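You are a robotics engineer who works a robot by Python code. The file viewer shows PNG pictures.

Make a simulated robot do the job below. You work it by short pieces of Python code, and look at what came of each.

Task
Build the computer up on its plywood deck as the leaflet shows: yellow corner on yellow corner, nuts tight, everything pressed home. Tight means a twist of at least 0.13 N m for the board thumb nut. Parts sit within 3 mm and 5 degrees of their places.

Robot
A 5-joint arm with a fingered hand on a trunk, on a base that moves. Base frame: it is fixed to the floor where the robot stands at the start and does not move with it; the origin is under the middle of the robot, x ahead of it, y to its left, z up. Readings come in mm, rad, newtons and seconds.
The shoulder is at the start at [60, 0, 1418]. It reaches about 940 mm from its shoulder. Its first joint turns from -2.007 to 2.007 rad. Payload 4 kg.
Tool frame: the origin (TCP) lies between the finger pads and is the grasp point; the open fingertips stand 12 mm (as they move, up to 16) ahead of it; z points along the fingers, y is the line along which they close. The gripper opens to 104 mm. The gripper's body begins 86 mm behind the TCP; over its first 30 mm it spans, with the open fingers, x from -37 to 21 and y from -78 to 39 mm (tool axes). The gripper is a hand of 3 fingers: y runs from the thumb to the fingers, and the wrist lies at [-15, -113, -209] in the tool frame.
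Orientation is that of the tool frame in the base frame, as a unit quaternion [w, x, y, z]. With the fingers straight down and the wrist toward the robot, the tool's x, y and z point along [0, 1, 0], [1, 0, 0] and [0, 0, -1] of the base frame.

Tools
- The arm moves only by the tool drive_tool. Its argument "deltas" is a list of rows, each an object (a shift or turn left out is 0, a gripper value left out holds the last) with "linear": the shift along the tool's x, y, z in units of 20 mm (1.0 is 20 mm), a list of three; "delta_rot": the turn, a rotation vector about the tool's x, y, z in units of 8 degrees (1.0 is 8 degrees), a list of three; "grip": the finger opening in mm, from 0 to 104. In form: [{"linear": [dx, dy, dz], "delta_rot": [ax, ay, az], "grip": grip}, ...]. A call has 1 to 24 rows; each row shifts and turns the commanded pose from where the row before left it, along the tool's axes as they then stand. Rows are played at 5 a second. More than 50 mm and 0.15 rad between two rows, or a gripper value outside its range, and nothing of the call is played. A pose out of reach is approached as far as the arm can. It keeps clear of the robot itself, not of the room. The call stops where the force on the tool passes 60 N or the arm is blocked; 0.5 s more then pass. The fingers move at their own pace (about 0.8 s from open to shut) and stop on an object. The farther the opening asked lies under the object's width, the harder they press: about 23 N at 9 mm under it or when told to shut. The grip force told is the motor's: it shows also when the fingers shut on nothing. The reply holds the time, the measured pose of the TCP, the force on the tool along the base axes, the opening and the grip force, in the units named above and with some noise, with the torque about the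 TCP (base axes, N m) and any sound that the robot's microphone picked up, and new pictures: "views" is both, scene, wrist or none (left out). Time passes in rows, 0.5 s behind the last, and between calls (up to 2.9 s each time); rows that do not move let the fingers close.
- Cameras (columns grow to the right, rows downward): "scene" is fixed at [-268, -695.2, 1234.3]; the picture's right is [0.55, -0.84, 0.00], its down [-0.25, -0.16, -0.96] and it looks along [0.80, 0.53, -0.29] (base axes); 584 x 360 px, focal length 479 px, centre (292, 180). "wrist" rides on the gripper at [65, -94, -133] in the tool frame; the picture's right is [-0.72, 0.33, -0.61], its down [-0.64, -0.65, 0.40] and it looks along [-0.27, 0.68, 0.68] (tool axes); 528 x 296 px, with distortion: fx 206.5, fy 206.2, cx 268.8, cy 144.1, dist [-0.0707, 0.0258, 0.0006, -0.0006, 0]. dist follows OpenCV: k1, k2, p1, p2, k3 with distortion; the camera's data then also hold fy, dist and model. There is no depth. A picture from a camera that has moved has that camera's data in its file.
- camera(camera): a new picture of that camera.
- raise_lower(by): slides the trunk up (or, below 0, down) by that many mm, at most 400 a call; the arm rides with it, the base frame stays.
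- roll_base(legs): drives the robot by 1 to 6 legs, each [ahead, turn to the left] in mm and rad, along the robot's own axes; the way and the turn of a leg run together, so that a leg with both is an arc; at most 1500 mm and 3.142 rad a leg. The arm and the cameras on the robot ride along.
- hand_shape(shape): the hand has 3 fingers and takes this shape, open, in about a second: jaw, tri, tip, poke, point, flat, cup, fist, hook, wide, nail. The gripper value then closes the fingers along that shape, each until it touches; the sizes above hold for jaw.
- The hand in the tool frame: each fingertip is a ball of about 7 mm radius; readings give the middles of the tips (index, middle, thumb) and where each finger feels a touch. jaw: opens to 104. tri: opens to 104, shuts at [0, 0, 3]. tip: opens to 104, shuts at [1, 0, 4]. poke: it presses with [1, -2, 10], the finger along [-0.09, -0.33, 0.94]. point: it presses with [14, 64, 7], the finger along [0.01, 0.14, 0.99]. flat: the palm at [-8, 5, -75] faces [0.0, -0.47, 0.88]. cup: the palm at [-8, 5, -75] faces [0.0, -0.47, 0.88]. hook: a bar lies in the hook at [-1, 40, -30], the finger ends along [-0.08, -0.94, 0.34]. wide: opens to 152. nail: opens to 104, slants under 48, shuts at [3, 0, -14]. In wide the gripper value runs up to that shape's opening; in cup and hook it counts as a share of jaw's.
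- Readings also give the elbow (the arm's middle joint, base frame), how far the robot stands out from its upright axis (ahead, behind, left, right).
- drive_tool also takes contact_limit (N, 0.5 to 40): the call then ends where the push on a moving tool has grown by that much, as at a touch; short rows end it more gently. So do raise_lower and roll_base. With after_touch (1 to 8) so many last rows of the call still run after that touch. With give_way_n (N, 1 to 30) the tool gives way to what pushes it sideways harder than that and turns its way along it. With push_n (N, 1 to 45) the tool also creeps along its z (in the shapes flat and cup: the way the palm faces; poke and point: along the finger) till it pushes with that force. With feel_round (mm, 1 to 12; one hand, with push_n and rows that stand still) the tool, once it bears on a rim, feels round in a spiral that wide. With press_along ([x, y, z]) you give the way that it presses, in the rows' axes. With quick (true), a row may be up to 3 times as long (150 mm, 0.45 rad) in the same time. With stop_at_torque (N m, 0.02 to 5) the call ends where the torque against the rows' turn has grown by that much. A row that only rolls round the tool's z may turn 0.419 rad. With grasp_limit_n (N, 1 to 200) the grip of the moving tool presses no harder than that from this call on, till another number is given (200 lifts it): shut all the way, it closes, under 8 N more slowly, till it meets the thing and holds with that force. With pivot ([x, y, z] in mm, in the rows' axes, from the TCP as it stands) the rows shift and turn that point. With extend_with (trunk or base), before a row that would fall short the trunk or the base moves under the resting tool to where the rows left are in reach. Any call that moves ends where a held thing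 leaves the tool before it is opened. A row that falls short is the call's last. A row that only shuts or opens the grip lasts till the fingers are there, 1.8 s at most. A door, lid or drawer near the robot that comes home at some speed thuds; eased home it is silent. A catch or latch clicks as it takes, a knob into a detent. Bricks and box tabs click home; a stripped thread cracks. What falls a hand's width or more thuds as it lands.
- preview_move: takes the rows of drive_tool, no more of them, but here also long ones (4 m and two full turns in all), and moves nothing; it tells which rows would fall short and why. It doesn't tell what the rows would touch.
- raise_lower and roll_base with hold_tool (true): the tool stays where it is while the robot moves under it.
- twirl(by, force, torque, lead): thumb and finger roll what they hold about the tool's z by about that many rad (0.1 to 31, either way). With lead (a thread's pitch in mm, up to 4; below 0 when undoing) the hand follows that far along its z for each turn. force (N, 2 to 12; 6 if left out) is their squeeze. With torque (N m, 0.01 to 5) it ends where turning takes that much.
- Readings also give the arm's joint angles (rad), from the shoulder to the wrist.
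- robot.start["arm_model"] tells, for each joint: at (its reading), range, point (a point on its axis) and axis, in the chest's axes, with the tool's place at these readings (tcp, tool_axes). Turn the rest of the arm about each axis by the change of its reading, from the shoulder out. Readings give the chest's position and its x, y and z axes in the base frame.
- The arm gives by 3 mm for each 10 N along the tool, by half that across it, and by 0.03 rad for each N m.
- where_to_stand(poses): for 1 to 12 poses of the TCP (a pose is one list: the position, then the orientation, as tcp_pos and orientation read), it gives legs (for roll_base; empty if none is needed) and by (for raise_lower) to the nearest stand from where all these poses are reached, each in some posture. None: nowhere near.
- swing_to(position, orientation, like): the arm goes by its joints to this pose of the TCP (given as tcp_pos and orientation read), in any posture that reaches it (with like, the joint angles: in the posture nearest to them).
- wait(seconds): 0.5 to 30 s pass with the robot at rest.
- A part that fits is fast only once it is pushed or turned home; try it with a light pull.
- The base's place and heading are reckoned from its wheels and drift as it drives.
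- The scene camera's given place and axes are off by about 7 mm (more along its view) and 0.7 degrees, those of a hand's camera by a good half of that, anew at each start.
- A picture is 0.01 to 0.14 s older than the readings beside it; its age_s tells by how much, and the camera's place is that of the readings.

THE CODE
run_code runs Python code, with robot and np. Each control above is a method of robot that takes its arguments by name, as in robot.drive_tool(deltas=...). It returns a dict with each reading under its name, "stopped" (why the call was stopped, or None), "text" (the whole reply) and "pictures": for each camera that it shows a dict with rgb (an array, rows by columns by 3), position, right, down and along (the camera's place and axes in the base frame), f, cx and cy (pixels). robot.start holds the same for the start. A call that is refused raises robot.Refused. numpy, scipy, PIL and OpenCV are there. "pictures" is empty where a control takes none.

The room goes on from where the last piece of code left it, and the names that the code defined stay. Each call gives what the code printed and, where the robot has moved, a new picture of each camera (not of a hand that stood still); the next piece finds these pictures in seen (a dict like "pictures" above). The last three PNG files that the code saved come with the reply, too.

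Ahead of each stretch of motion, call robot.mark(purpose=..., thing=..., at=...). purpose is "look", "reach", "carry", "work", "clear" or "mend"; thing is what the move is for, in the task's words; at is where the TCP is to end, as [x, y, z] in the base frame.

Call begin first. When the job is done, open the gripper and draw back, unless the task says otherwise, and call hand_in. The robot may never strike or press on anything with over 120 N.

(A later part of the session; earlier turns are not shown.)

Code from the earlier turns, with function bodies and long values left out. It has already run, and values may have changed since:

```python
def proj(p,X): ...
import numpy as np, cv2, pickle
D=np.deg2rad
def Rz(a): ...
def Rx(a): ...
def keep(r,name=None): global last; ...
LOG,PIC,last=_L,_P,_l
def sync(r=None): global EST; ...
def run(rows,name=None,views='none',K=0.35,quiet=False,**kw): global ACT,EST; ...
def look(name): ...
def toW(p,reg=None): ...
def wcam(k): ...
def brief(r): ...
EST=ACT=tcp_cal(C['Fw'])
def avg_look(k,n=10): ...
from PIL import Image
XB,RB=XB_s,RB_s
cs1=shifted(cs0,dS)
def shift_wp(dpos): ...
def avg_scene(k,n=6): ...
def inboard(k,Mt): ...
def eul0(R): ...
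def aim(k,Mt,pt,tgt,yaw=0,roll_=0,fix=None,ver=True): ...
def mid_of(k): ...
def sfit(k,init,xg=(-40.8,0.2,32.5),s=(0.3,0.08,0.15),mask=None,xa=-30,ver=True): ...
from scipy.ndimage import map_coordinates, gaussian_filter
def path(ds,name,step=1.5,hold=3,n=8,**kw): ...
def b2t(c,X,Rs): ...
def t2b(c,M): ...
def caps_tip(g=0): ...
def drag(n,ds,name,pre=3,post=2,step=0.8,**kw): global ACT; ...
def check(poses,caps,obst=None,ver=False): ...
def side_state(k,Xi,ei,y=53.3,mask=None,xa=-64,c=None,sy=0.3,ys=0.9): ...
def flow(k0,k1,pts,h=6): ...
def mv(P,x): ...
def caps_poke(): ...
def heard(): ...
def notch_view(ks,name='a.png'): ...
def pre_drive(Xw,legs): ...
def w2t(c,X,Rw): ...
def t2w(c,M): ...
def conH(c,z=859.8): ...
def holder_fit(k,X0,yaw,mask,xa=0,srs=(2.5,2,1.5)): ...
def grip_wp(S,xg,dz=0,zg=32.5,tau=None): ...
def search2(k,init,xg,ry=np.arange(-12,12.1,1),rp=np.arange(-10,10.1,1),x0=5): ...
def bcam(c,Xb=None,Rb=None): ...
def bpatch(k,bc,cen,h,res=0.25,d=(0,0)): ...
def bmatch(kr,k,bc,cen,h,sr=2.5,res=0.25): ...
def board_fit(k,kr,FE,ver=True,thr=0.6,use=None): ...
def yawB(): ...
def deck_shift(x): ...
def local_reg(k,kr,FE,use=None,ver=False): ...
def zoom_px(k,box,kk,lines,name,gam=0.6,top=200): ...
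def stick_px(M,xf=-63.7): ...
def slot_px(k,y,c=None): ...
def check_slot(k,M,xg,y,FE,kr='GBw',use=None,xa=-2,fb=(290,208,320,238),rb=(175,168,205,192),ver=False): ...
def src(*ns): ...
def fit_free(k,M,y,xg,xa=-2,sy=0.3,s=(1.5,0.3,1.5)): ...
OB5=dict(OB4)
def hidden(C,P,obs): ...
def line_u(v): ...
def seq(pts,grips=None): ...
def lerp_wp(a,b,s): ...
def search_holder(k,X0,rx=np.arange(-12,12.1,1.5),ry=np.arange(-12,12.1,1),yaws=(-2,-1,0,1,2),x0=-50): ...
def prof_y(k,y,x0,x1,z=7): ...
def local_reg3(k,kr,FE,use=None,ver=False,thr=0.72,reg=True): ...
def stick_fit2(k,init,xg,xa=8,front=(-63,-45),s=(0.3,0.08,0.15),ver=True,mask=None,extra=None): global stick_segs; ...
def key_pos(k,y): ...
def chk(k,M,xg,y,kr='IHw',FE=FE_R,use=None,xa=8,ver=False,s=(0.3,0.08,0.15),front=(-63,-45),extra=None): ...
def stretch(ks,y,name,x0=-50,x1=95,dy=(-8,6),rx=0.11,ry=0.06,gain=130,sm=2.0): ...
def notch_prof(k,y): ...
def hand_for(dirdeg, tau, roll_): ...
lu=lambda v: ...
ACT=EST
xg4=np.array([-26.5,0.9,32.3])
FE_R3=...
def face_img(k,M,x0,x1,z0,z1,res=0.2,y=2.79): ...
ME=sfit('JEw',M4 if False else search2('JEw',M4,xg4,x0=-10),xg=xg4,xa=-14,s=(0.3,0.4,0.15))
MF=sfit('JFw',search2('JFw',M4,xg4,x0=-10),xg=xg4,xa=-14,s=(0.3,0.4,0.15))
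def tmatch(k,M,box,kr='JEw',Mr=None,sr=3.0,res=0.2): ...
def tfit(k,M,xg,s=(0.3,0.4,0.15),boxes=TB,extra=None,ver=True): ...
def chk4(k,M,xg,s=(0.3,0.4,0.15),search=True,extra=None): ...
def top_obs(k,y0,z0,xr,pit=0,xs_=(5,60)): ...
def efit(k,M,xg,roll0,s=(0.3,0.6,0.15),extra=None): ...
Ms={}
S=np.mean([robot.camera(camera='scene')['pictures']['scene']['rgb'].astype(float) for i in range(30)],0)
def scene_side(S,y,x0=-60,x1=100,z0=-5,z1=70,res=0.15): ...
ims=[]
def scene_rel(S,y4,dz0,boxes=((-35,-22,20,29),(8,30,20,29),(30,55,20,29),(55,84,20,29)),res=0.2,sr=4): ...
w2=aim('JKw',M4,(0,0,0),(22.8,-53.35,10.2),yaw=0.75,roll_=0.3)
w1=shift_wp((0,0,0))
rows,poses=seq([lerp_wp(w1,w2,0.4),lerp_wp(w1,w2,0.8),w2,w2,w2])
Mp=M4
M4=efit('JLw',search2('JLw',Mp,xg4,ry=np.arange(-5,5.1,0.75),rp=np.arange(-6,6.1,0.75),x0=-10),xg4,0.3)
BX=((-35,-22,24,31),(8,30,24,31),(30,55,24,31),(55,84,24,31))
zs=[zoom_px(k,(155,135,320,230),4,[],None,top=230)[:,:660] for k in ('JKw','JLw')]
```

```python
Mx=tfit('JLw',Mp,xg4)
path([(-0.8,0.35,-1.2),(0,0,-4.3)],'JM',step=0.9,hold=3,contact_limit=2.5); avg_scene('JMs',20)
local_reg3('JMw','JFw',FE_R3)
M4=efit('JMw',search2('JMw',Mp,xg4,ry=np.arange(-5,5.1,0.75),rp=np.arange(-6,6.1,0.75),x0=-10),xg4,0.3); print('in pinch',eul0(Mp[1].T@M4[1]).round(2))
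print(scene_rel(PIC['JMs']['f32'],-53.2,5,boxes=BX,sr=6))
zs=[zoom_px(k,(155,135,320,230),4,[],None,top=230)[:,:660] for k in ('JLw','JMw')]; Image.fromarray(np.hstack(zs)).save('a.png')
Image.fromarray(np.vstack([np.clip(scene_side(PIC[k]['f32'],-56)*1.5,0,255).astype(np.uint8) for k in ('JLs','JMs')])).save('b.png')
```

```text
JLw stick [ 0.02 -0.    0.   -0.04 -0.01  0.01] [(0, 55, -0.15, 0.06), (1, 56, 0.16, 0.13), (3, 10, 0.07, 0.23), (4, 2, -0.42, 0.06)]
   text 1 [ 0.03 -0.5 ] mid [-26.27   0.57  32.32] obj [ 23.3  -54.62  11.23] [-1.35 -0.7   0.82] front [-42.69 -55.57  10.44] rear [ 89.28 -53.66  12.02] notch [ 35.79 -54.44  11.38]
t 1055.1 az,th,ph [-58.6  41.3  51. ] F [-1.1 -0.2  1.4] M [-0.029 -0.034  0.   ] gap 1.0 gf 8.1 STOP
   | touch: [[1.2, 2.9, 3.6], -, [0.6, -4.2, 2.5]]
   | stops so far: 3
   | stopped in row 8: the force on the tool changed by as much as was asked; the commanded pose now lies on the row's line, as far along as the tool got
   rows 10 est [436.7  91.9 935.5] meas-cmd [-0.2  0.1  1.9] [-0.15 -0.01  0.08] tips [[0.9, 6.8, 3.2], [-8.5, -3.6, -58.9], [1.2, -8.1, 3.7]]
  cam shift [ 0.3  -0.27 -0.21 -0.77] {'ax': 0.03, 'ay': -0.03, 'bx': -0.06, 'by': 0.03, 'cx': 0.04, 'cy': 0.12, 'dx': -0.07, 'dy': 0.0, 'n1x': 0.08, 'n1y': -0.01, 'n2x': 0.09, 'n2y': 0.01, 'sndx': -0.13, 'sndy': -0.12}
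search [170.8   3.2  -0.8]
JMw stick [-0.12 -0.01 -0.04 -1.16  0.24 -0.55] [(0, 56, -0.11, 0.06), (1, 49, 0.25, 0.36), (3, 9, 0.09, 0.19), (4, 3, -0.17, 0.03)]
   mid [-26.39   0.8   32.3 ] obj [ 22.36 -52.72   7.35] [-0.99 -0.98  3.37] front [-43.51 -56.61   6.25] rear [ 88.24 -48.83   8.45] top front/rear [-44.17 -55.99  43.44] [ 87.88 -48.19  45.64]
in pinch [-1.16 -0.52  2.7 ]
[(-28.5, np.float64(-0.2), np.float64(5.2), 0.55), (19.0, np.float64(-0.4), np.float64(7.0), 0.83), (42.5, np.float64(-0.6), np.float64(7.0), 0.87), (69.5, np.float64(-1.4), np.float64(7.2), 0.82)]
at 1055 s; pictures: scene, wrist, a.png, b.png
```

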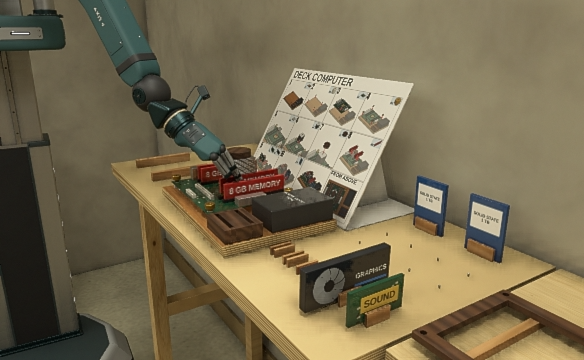

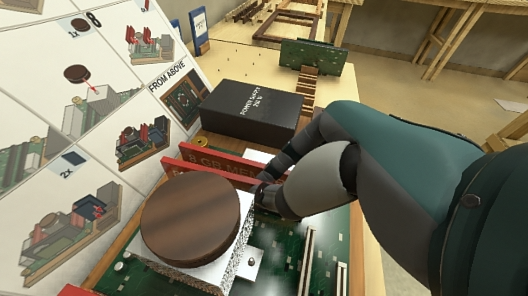

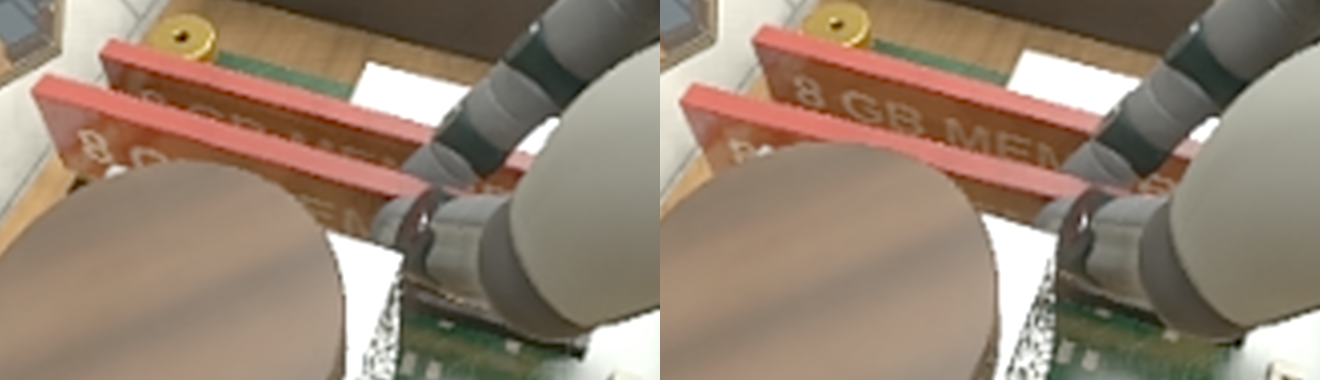

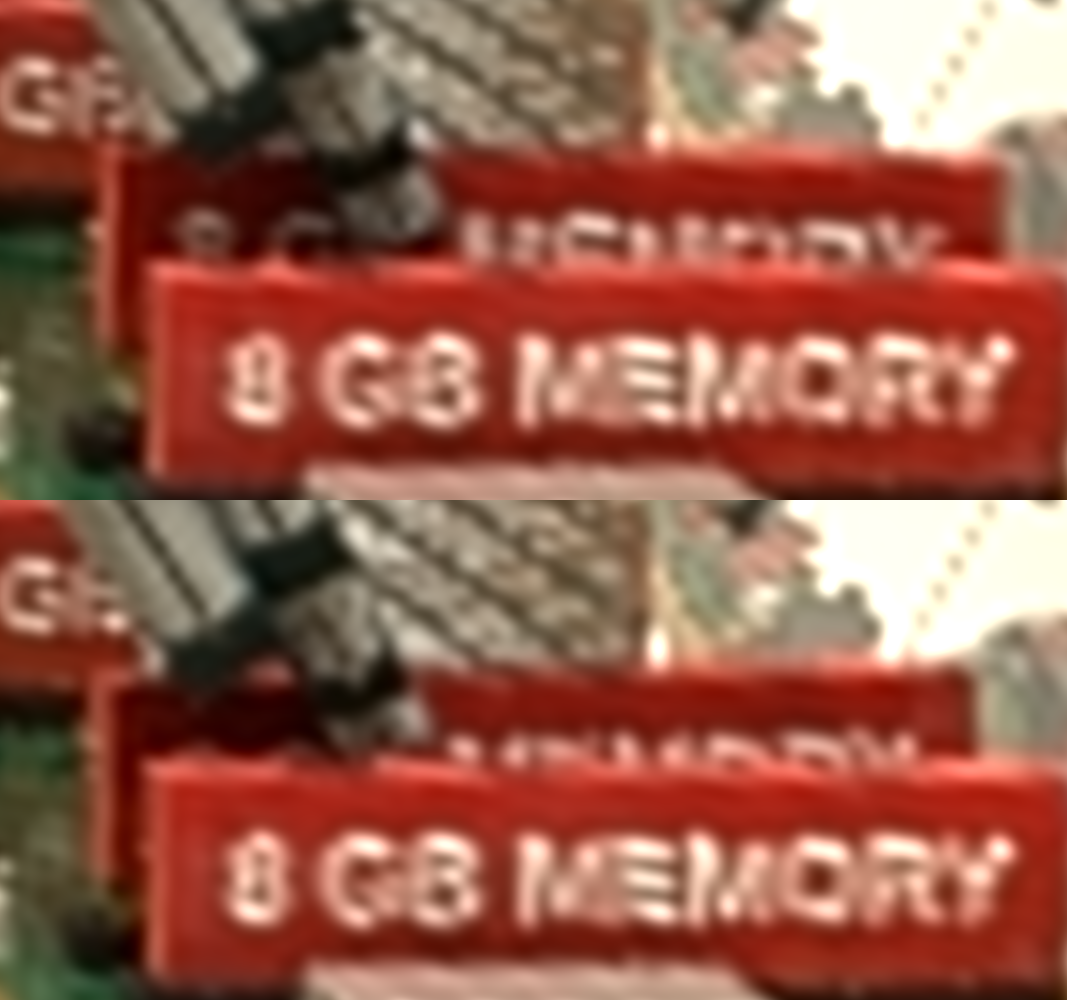

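```python
robot.mark(purpose='mend',thing='memory stick',at=[float(x) for x in shift_wp((0,0,3))[0]])
rows,poses=seq([shift_wp((0,0,z)) for z in (0.6,0.9,1.2,2.5,4.2,4.2,4.2)])
run(rows,'JN',grasp_limit_n=18); avg_look('JNw',10); avg_scene('JNs',20)
def meas4(k,Mp,dz,roll0=0.3):
    local_reg3(k+'w','JFw',FE_R3)
    M=efit(k+'w',search2(k+'w',Mp,xg4,ry=np.arange(-6,6.1,0.75),rp=np.arange(-6,6.1,0.75),x0=-10),xg4,roll0); print('in pinch',eul0(Mp[1].T@M[1]).round(2))
    print('scene',[tuple(float(x) for x in t) for t in scene_rel(PIC[k+'s']['f32'],-53.2,dz,boxes=BX,sr=6)])
    im=zoom_px(k+'w',(155,135,315,235),8,stick_px(M,-65.6)+slot_px(k+'w',-53.15),None,top=230); Image.fromarray(im[:,1280:]).save('a.png')
    return M
M4=meas4('JN',Mp,9)
```

```text
t 1056.6 az,th,ph [-58.6  41.3  51. ] F [-0.3  1.2 -0.2] M [ 0.004 -0.009  0.   ] gap 0.2 gf 17.6 
   | mean force: [0.09, -0.15, -0.3]
   | touch: [[0.9, 3.8, 3.2], -, [1.4, -4.6, 3.4]]
   | stops so far: 3
   rows 7 est [437.   92.  939.5] meas-cmd [ 0.7  0.2 -0.5] [0.01 0.03 0.08] tips [[1.1, 5.5, 4.2], [-9.1, -2.0, -59.5], [1.6, -6.8, 3.5]]
  cam shift [ 0.36 -0.25 -0.22 -0.82] {'ax': 0.11, 'ay': 0.04, 'bx': -0.04, 'by': 0.03, 'cx': -0.01, 'cy': 0.01, 'dx': -0.02, 'dy': 0.05, 'n1x': 0.05, 'n1y': -0.06, 'n2x': -0.0, 'n2y': 0.02, 'sndx': -0.06, 'sndy': -0.15}
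search [175.6   2.2   0. ]
JNw stick [-0.16  0.3  -0.   -1.86  0.04 -0.45] [(0, 56, -0.16, 0.06), (1, 57, 0.19, 0.13), (3, 10, 0.09, 0.26), (4, 2, -0.4, 0.07)]
   mid [-26.35   0.52  32.31] obj [ 22.62 -53.52  11.1 ] [-1.69 -0.45  2.5 ] front [-43.31 -56.41  10.62] rear [ 88.56 -50.64  11.57] top front/rear [-43.63 -55.31  47.8 ] [ 88.54 -49.53  48.76]
in pinch [-1.86  0.04  1.8 ]
scene [(-28.5, 0.0, 11.2, 0.9), (19.0, 0.2, 10.8, 0.98), (42.5, 0.0, 10.8, 0.93), (69.5, 0.0, 10.6, 0.79)]
at 1057 s; pictures: scene, wrist, a.png
```

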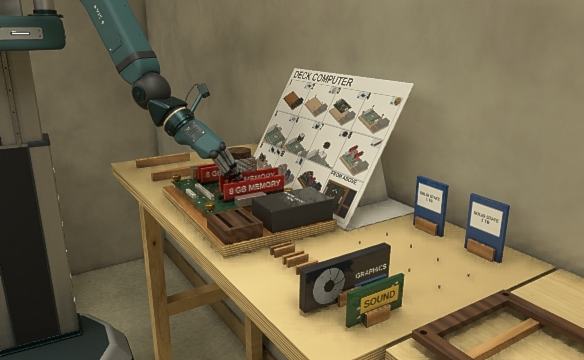

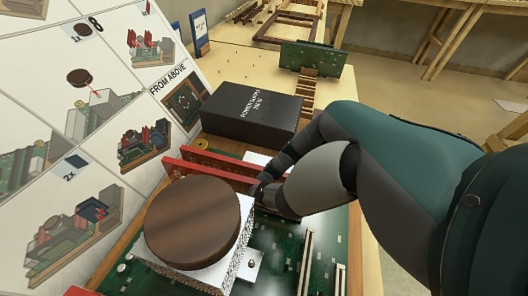

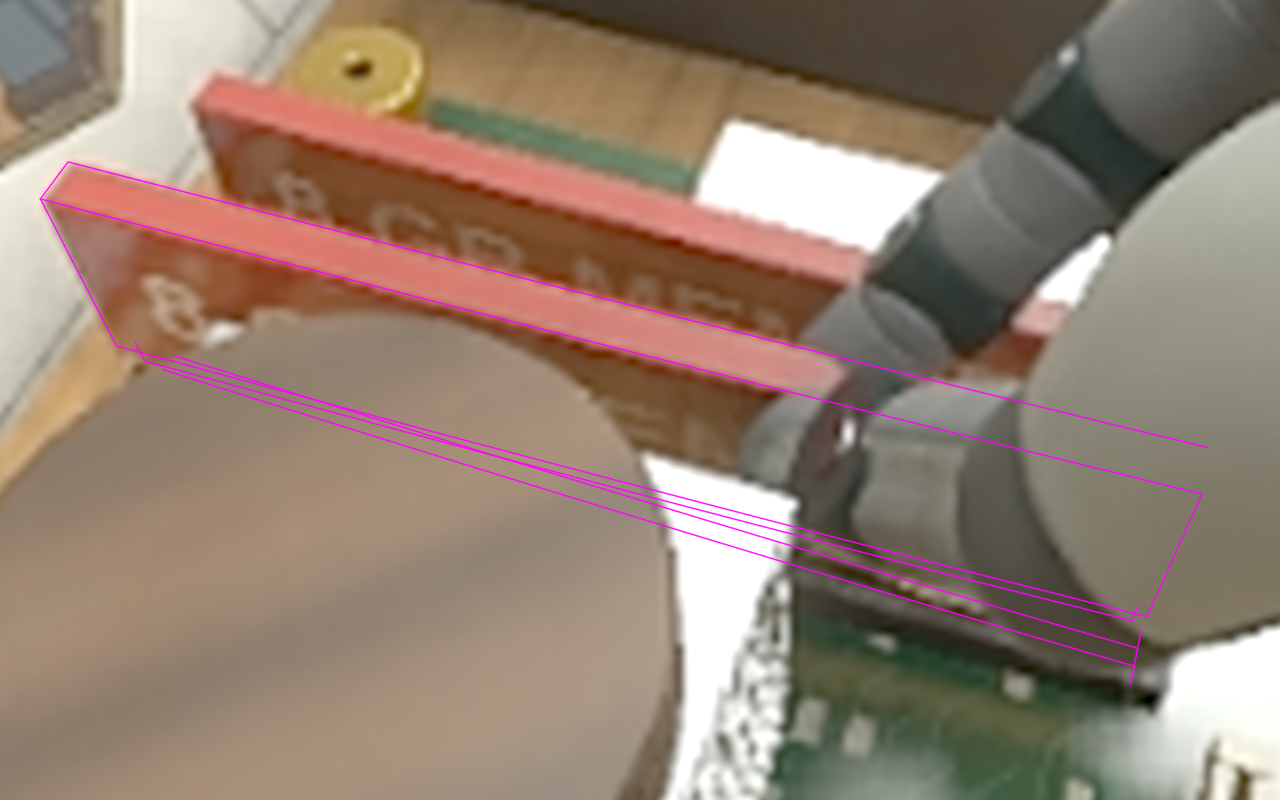

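```python
def roll_from_text(k,M,boxes=((48,62,16,31),(-8,12,24,31))):
    c=wcam(k); X,R=t2b(c,M); C=bcam(c)['position']; out=[]
    for b in boxes:
        d,q=tmatch(k,M,b)
        def ztop(kk,MM):
            I=face_img(kk,MM,b[0],b[1],32,42,res=0.05); g=np.gradient(gaussian_filter((I[...,0]*.6+I[...,1]*.4).mean(1),6)); return 42-0.05*np.argmin(g)
        zt,zr=ztop(k,M),ztop('JEw',ME); zc=(b[2]+b[3])/2
        ratio=(zt-(zc+d[1]))/(zr-zc)
        L=R.T@(C-(X+R@[(b[0]+b[1])/2,2.79,30])); a=np.arctan2(L[1],L[2])
        dr=np.rad2deg(np.arcsin(ratio*np.sin(a))-a); out.append((round(eul0(R)[0]+dr,2),round(q,2),round(zt,2),round(d[1],2)))
    return [tuple(float(x) for x in o) for o in out]
for k in ('JIw','JJw','JMw'): print(k,'stick3',roll_from_text(k,b2t(wcam(k),(22.3,-76.15,0.5),Rz(D(0.24))@Rx(D(0.4)))))
for k,xg in (('IYw',(-3.3,-0.2,31.0)),('IZw',(-3.3,-0.2,31.8))):
    Mx=sfit(k,b2t(wcam(k),(21.2,-75.5,2),Rx(D(2 if k=='IYw' else 0))),xg=xg,xa=8,s=(1,0.3,1),ver=False); print(k,'true',3.4 if k=='IYw' else -0.2,roll_from_text(k,Mx,((48,62,16,31),(22,46,24,31))))
print('JE',roll_from_text('JEw',ME)); print('JF',roll_from_text('JFw',MF))
for k,M in (('JGw',Ms['JGw']),('JHw',Ms['JHw']),('JKw',Mp),('JLw',Mp),('JNw',M4)): print(k,roll_from_text(k,M))
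ims=[np.clip(face_img(k,M,-30,70,12,42,res=0.1)*1.7,0,255).astype(np.uint8) for k,M in (('JEw',ME),('JKw',Mp),('JLw',Mp),('JNw',M4))]
Image.fromarray(np.vstack(ims)).save('a.png')
```

```text
JIw stick3 [(0.17, 0.59, 36.65, -0.22), (-0.35, 0.86, 36.85, -0.08)]
JJw stick3 [(0.39, 0.63, 36.6, -0.35), (-0.82, 0.91, 36.9, 0.08)]
JMw stick3 [(0.28, 0.91, 36.6, -0.31), (-0.13, 0.95, 36.9, -0.08)]
IYw true 3.4 [(3.06, 0.91, 36.85, -0.07), (3.02, 0.88, 36.95, 0.03)]
IZw true -0.2 [(0.14, 0.91, 36.95, -0.25), (-0.58, 0.88, 36.8, -0.1)]
JE [(2.17, 1.0, 36.95, 0.0), (2.18, 1.0, 37.1, -0.0)]
JF [(1.34, 0.95, 36.9, -0.25), (1.73, 0.91, 36.85, -0.5)]
JGw [(2.01, 0.81, 37.05, -1.15), (2.11, 0.74, 36.95, -1.07)]
JHw [(1.82, 0.83, 37.0, -1.07), (3.01, 0.36, 36.95, -1.28)]
JKw [(1.55, 0.82, 37.2, -0.43), (2.49, 0.27, 36.8, -1.04)]
JLw [(2.27, 0.82, 37.25, -0.51), (2.4, 0.4, 36.85, -0.86)]
JNw [(1.74, 0.63, 37.05, -1.33), (2.91, 0.22, 36.9, -1.56)]
at 1057 s; pictures: a.png
```

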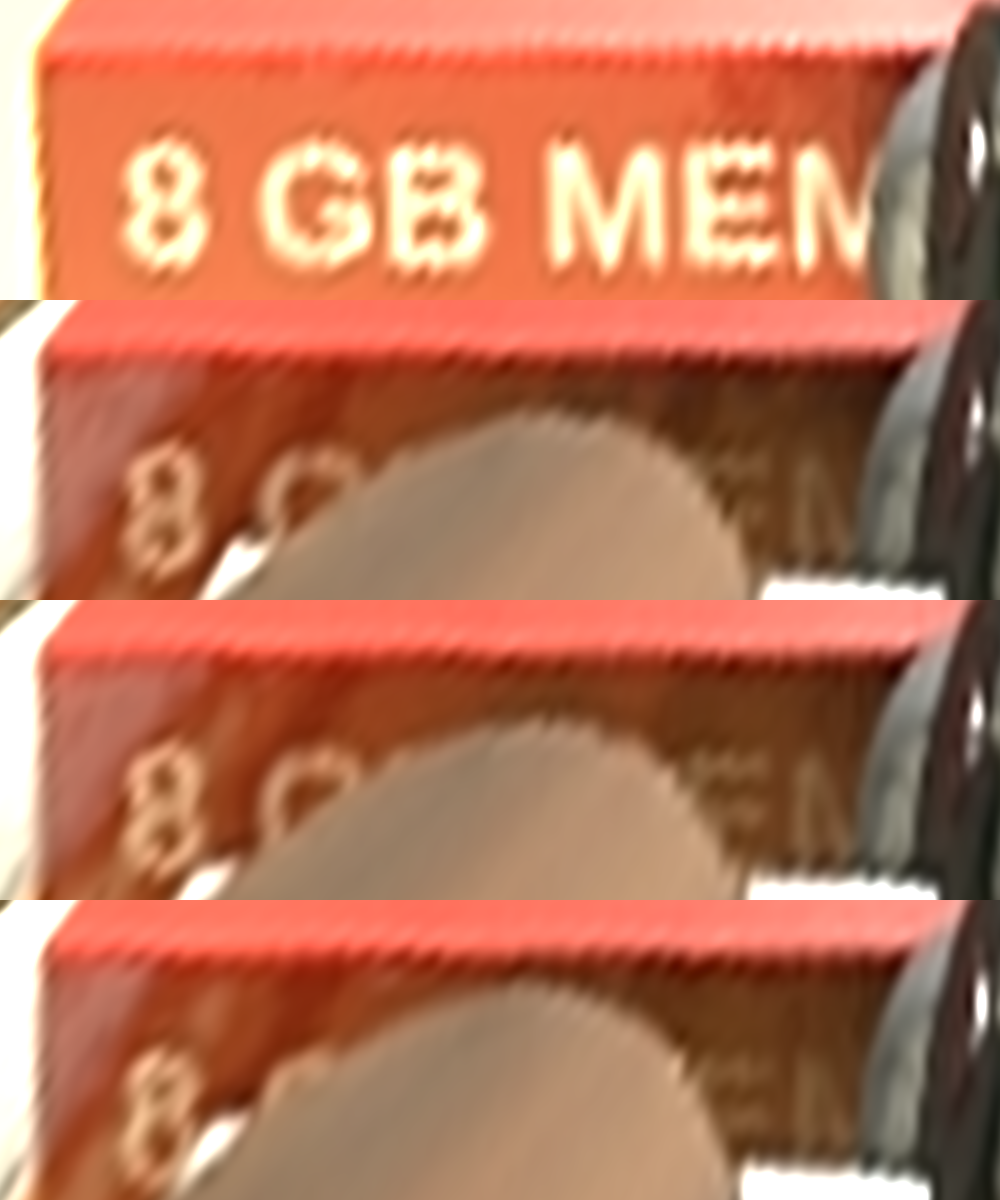

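```python
robot.mark(purpose='work',thing='memory stick',at=[float(x) for x in shift_wp((0,-1.5,-10))[0]])
def rel_aim(k,M,d,dyaw=0,droll=0):
    X,R=inboard(k,M); e=eul0(R); return aim(k,M,(0,0,0),X+np.array(d),yaw=e[2]+dyaw,roll_=e[0]+droll)
w2=rel_aim('JNw',M4,(0.2,-2.0,-1.6),dyaw=-1.4)
w1=shift_wp((0,0,0))
rows,poses=seq([lerp_wp(w1,w2,0.5),w2,w2,w2]); check(poses,caps_tip(2),OB5)
run(rows,'JO'); avg_look('JOw',10); avg_scene('JOs',20)
Mp=M4; M4=meas4('JO',Mp,9,roll0=-0.5); print(roll_from_text('JOw',M4))
```

```text
aim tcp [436.1  90.8 937. ] d [-0.9 -1.2 -2.5] th,ph [40.3 52.9] obj [ 22.8 -55.5   9.5] [-1.68 -2.17  1.07] res 0.0
clearance {'sink': (3.4, 6, 0), 'fan': (16.2, 7, 0), 'port': (111.0, 9, 1), 'leaf': (144.9, 5, 1), 'stick1': (70.6, 7, 1), 'stick2': (92.1, 7, 1), 'pwr': (32.9, 0, 1), 'psu': (62.7, 3, 1), 'stick3': (2.0, 0, 1)}
t 1057.5 az,th,ph [-58.7  40.4  53. ] F [-0.9  0.8  0.2] M [ 0.013 -0.005 -0.04 ] gap 0.2 gf 17.8 
   | mean force: [0.31, 0.04, -0.69]
   | touch: [[0.8, 3.1, 2.6], -, [1.6, -3.9, 2.2]]
   | stops so far: 3
   rows 4 est [436.1  91.  936.8] meas-cmd [ 0.1  0.7 -0.5] [0.11 0.   0.08] tips [[1.1, 5.5, 4.2], [-9.1, -2.0, -59.5], [1.6, -6.8, 3.5]]
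  cam shift [ 0.34 -0.19 -0.22 -0.77] {'ax': -0.01, 'ay': -0.09, 'bx': -0.04, 'by': 0.06, 'cx': 0.05, 'cy': 0.09, 'dx': -0.04, 'dy': -0.02, 'n1x': 0.16, 'n1y': -0.03, 'n2x': -0.05, 'n2y': 0.03, 'sndx': -0.01, 'sndy': -0.03}
search [171.4  -0.8   0.8]
JOw stick [-0.19  0.35  0.26  0.41 -1.17  0.24] [(0, 56, -0.16, 0.07), (1, 57, 0.17, 0.12), (3, 10, 0.05, 0.19), (4, 3, -0.44, 0.01)]
   mid [-26.33   0.6   32.31] obj [ 23.13 -55.19   9.22] [-1.2  -2.6   0.52] front [-42.8  -55.82   6.24] rear [ 89.06 -54.57  12.2 ] top front/rear [-44.49 -55.05  43.39] [ 87.67 -53.8   49.37]
in pinch [ 0.41 -0.43 -0.52]
scene [(-28.5, -0.8, 6.0, 0.77), (19.0, 0.6, 8.4, 0.88), (42.5, 0.8, 8.8, 0.9), (69.5, 0.8, 9.0, 0.96)]
[(2.78, 0.8, 37.2, -1.38), (3.91, 0.46, 36.95, -1.64)]
at 1058 s; pictures: scene, wrist, a.png
```

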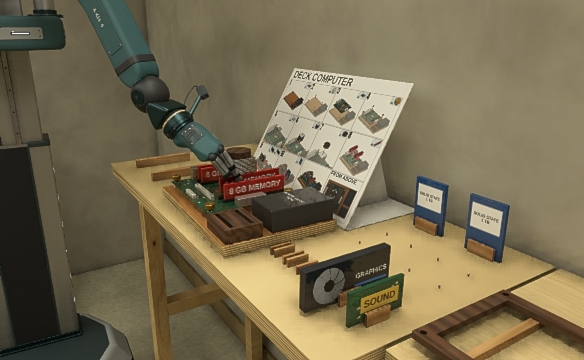

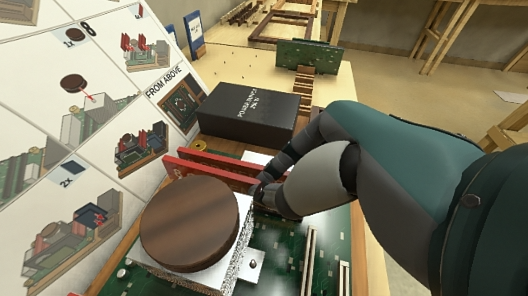

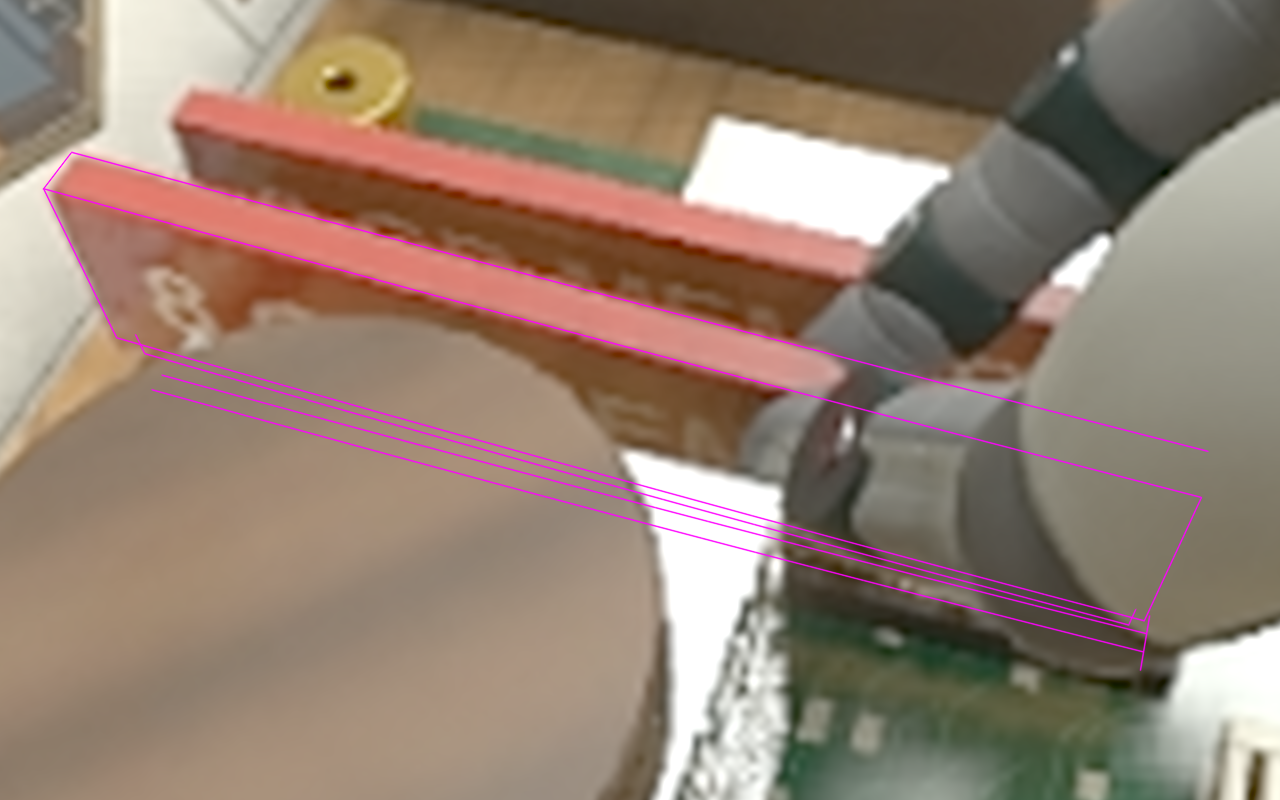

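```python
w1=rel_aim('JOw',M4,(-0.2,-0.6,0.1),dyaw=0.3)
w2=(w1[0]-[0,0,4.0],w1[1],w1[2])
rows,poses=seq([w1,w1]+[lerp_wp(w1,w2,s) for s in (0.2,0.4,0.6,0.8,1,1,1)])
run(rows,'JP',contact_limit=2.5); avg_look('JPw',10); avg_scene('JPs',20)
Mp=M4; M4=meas4('JP',Mp,5,roll0=-0.5); print(roll_from_text('JPw',M4))
Image.fromarray(np.vstack([np.clip(scene_side(PIC[k]['f32'],-56)*1.5,0,255).astype(np.uint8) for k in ('JMs','JPs')])).save('b.png')
```

```text
aim tcp [436.2  90.3 937.2] d [ 0.  -0.8  0.4] th,ph [40.6 52.4] obj [ 22.9 -55.8   9.3] [-1.19 -2.13  0.82] res 0.0
t 1059.7 az,th,ph [-58.7  40.6  52.8] F [-0.8  0.5  1.4] M [0.015 0.017 0.   ] gap 0.2 gf 18.0 STOP
   | touch: [[1.2, 3.0, 3.2], -, [2.6, -3.7, 2.9]]
   | stops so far: 3
   | stopped in row 8: the force on the tool changed by as much as was asked; the commanded pose now lies on the row's line, as far along as the tool got
   rows 9 est [436.3  89.9 935.2] meas-cmd [ 0.2 -0.3  2.1] [ 0.15 -0.08 -0.14] tips [[1.1, 5.5, 4.2], [-9.1, -2.0, -59.5], [2.0, -7.3, 2.8]]
  cam shift [ 0.34 -0.25 -0.24 -0.49] {'ax': -0.02, 'ay': -0.02, 'bx': -0.02, 'by': 0.03, 'cx': 0.03, 'cy': 0.1, 'dx': -0.03, 'dy': -0.01, 'n1x': 0.19, 'n1y': -0.08, 'n2x': -0.06, 'n2y': 0.07, 'sndx': 0.0, 'sndy': -0.08}
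search [175.1  -2.2   1.5]
JPw stick [-0.12  0.12  0.12  0.46 -0.58  0.27] [(0, 55, -0.12, 0.06), (1, 56, 0.08, 0.11), (3, 9, 0.11, 0.36), (4, 2, -0.53, 0.11)]
   mid [-26.38   0.83  32.31] obj [ 22.31 -56.58   7.2 ] [-0.53 -1.32 -1.27] front [-43.66 -55.12   5.68] rear [ 88.27 -58.03   8.73] top front/rear [-44.51 -54.76  42.87] [ 87.72 -57.69  45.92]
in pinch [ 0.47  0.92 -1.98]
scene [(-28.5, -0.2, 5.8, 0.75), (19.0, 0.8, 6.0, 0.75), (42.5, 1.6, 5.2, 0.67), (69.5, 2.8, 4.6, 0.52)]
[(4.05, 0.81, 37.25, -1.53), (4.97, 0.58, 37.0, -1.66)]
at 1060 s; pictures: scene, wrist, a.png, b.png
```

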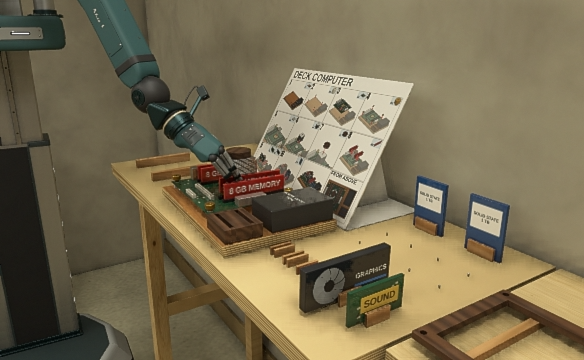

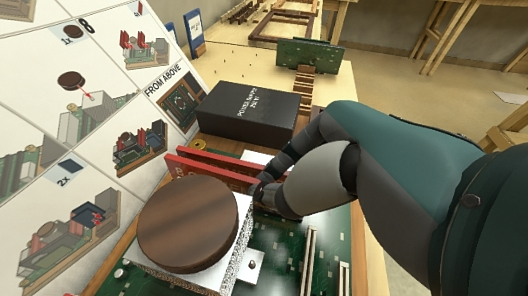

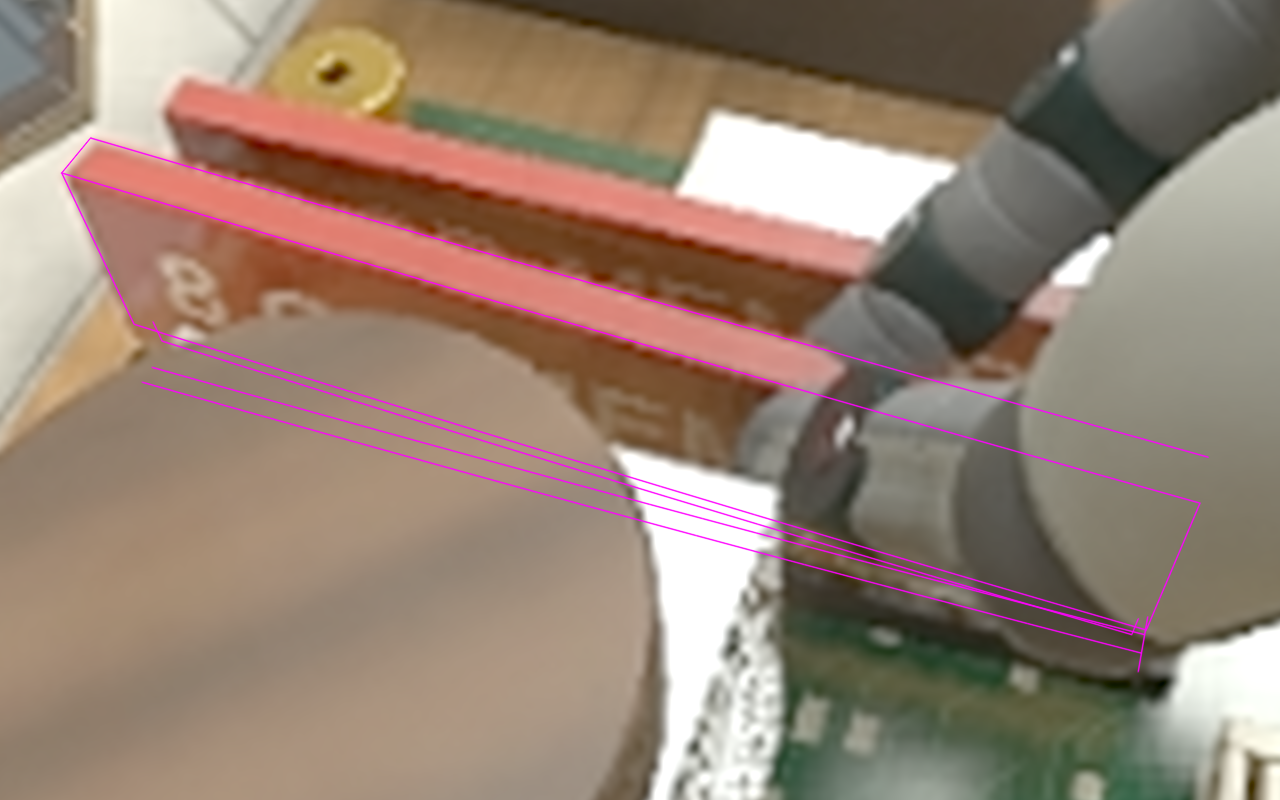

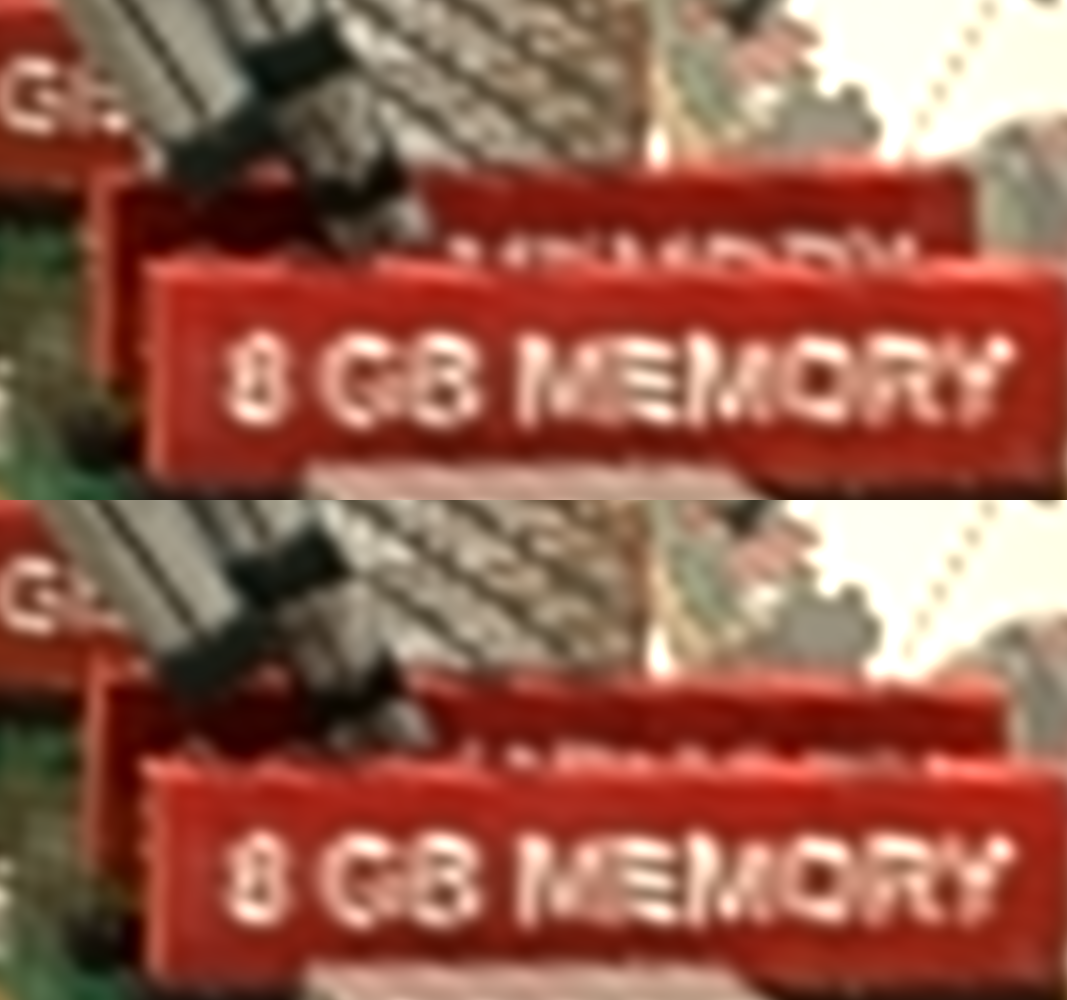

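```python
def twist(k,M,dyaw,droll,d=(0,0,0),n=10,N=1.0,name=None,post=2,**kw):
    global ACT
    X,R=inboard(k,M); e=eul0(R); pm=M[1].T@(mid_of(k)-M[0])
    w=aim(k,M,pm,X+R@pm+np.array(d),yaw=e[2]+dyaw,roll_=e[0]+droll); w0=shift_wp((0,0,0))
    rows,poses=seq([lerp_wp(w0,w,(i+1)/n) for i in range(n)]+[w]*post); check(poses,caps_tip(2),OB5)
    Rm=poses[n//2][1]
    r=robot.drive_tool(deltas=rows,push_n=float(N),press_along=[float(x) for x in Rm.T@np.array([0,0,-1.])],**kw)
    keep(r); brief(r); sync(); ACT=EST; print('   tcp',toW(EST[0]).round(1),heard())
    look(name); avg_look(name+'w',10); avg_scene(name+'s',20)
twist('JPw',M4,4.0,-2.6,name='JQ',n=11)
Mp=M4; M4=meas4('JQ',Mp,5,roll0=-1); print(roll_from_text('JQw',M4))
Image.fromarray(np.vstack([np.clip(scene_side(PIC[k]['f32'],-56)*1.5,0,255).astype(np.uint8) for k in ('JPs','JQs')])).save('b.png')
```

```text
aim tcp [436.5  89.8 935.5] d [ 0.2 -0.2  0.2] th,ph [40.5 46.6] obj [ 20.3 -56.2   5.6] [-3.17  2.35  2.8 ] res 0.0
clearance {'sink': (4.7, 6, 0), 'fan': (16.6, 7, 10), 'port': (111.2, 9, 0), 'leaf': (143.8, 5, 0), 'stick1': (71.0, 7, 0), 'stick2': (92.6, 7, 0), 'pwr': (31.1, 0, 0), 'psu': (61.0, 3, 1), 'stick3': (0.5, 0, 0)}
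t 1062.4 az,th,ph [-58.7  40.5  47. ] F [-1.3  0.8 -0.6] M [0.054 0.001 0.01 ] gap 0.1 gf 17.9 
   | mean force: [-0.18, 0.69, 0.93]
   | touch: [[0.5, 3.1, 2.9], -, [1.1, -4.3, 3.7]]
   | stops so far: 3
   tcp [436.2  90.5 934.8] ['mean force: [-0.18, 0.69, 0.93]']
  cam shift [ 0.39 -0.22 -0.23 -0.83] {'ax': 0.02, 'ay': 0.01, 'bx': -0.04, 'by': 0.01, 'cx': 0.06, 'cy': 0.06, 'dx': 0.03, 'dy': 0.08, 'gx': -0.03, 'gy': -0.03, 'n1x': 0.04, 'n1y': -0.03, 'n2x': 0.0, 'n2y': 0.04, 'sndx': -0.11, 'sndy': -0.2}
search [181.2  -0.8  -4.5]
JQw stick [-0.11 -0.02 -0.06  1.86  0.12 -0.13] [(0, 56, -0.07, 0.07), (1, 57, 0.11, 0.22), (3, 9, 0.03, 0.23), (4, 2, -0.32, 0.08)]
   mid [-26.39   0.87  32.31] obj [ 22.26 -55.33   7.25] [-1.2  -2.36  1.76] front [-43.65 -57.38   4.55] rear [ 88.18 -53.28   9.95] top front/rear [-45.19 -56.63  41.71] [ 86.93 -52.52  47.12]
in pinch [ 1.87 -4.37 -0.88]
scene [(-28.5, -2.0, 4.8, 0.75), (19.0, 0.4, 6.4, 0.83), (42.5, 0.4, 6.2, 0.8), (69.5, 0.8, 6.6, 0.72)]
[(2.13, 0.74, 37.1, -1.12), (4.06, 0.21, 36.95, -1.57)]
at 1062 s; pictures: scene, wrist, a.png, b.png
```

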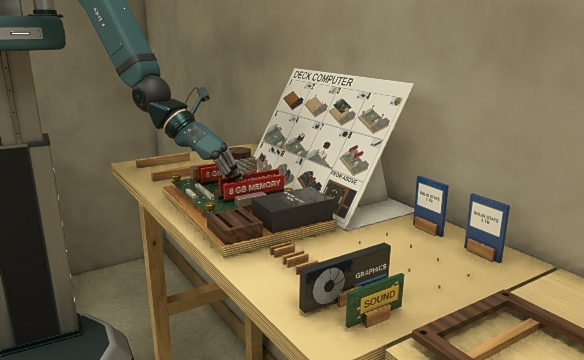

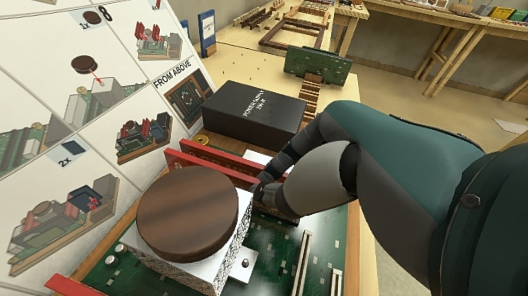

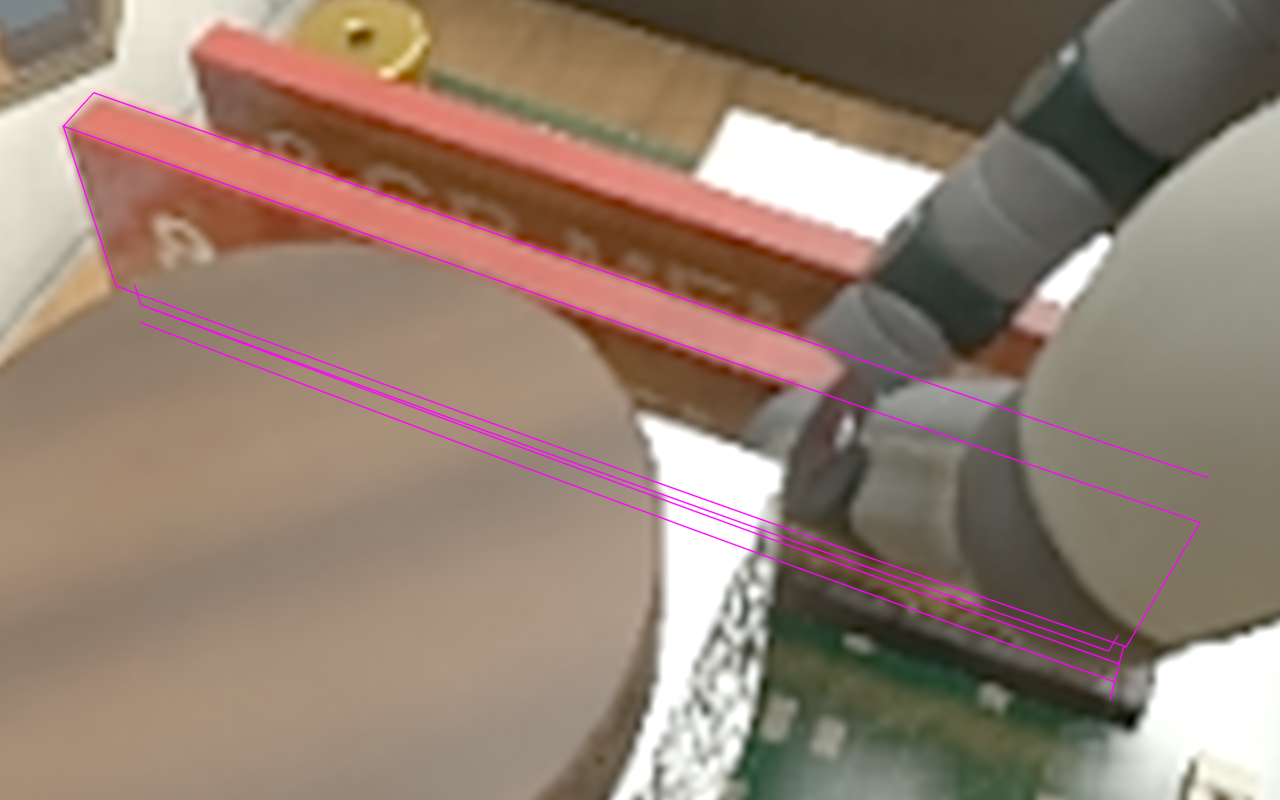

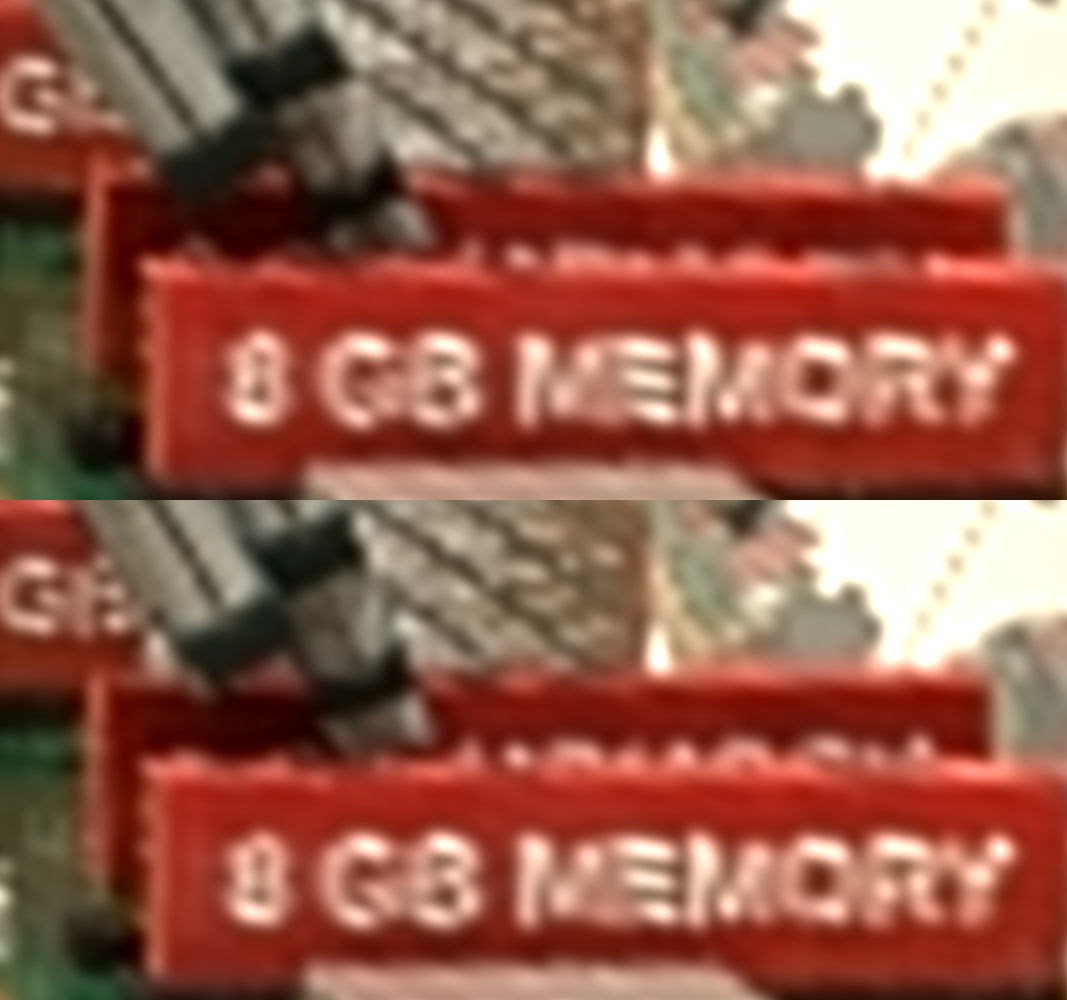

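```python
drag(5,[(0,0.2,0)],'JR',pre=1,post=3,step=0.3); avg_scene('JRs',20); print(heard(),toW(EST[0]).round(1))
Mp=M4; M4=meas4('JR',Mp,5,roll0=-1); print(roll_from_text('JRw',M4))
Image.fromarray(np.vstack([np.clip(scene_side(PIC[k]['f32'],-56)*1.5,0,255).astype(np.uint8) for k in ('JQs','JRs')])).save('b.png')
```

```text
t 1063.9 az,th,ph [-58.7  40.3  47.1] F [-2.4  1.6  5.1] M [ 0.046 -0.057  0.01 ] gap 0.1 gf 17.8 
   | mean force: [-1.0, 1.29, 4.11]
   | touch: [[2.0, 3.3, 3.1], -, [0.7, -3.9, 3.3]]
   | stops so far: 3
   tips [[2.6, 4.7, 4.1], [-9.1, -2.0, -59.5], [2.3, -6.7, 2.9]]
['mean force: [-1.0, 1.29, 4.11]'] [435.1  90.8 933.6]
  cam shift [ 0.37 -0.21 -0.21 -0.92] {'ax': 0.02, 'ay': 0.0, 'bx': -0.06, 'by': 0.0, 'cx': 0.06, 'cy': 0.09, 'dx': -0.05, 'dy': 0.03, 'n1x': 0.06, 'n1y': -0.02, 'n2x': 0.03, 'n2y': 0.01, 'sndx': -0.08, 'sndy': -0.15}
search [181.   -1.5   1.5]
JRw stick [-0.1  -0.28  0.12  0.68 -0.53  0.59] [(0, 55, -0.05, 0.06), (1, 57, 0.09, 0.17), (3, 9, 0.06, 0.32), (4, 2, -0.45, 0.07)]
   mid [-26.39   1.31  32.29] obj [ 23.06 -55.81   6.69] [-0.62 -1.54  0.81] front [-42.91 -56.75   4.92] rear [ 89.03 -54.87   8.46] top front/rear [-43.91 -56.35  42.11] [ 88.33 -54.47  45.65]
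in pinch [ 0.69  0.96 -0.92]
scene [(-28.5, -2.2, 4.6, 0.72), (19.0, 0.6, 5.8, 0.73), (42.5, 0.6, 5.6, 0.74), (69.5, 0.8, 6.2, 0.55)]
[(3.26, 0.71, 37.15, -1.22), (4.41, 0.28, 37.0, -1.4)]
at 1064 s; pictures: scene, wrist, a.png, b.png
```

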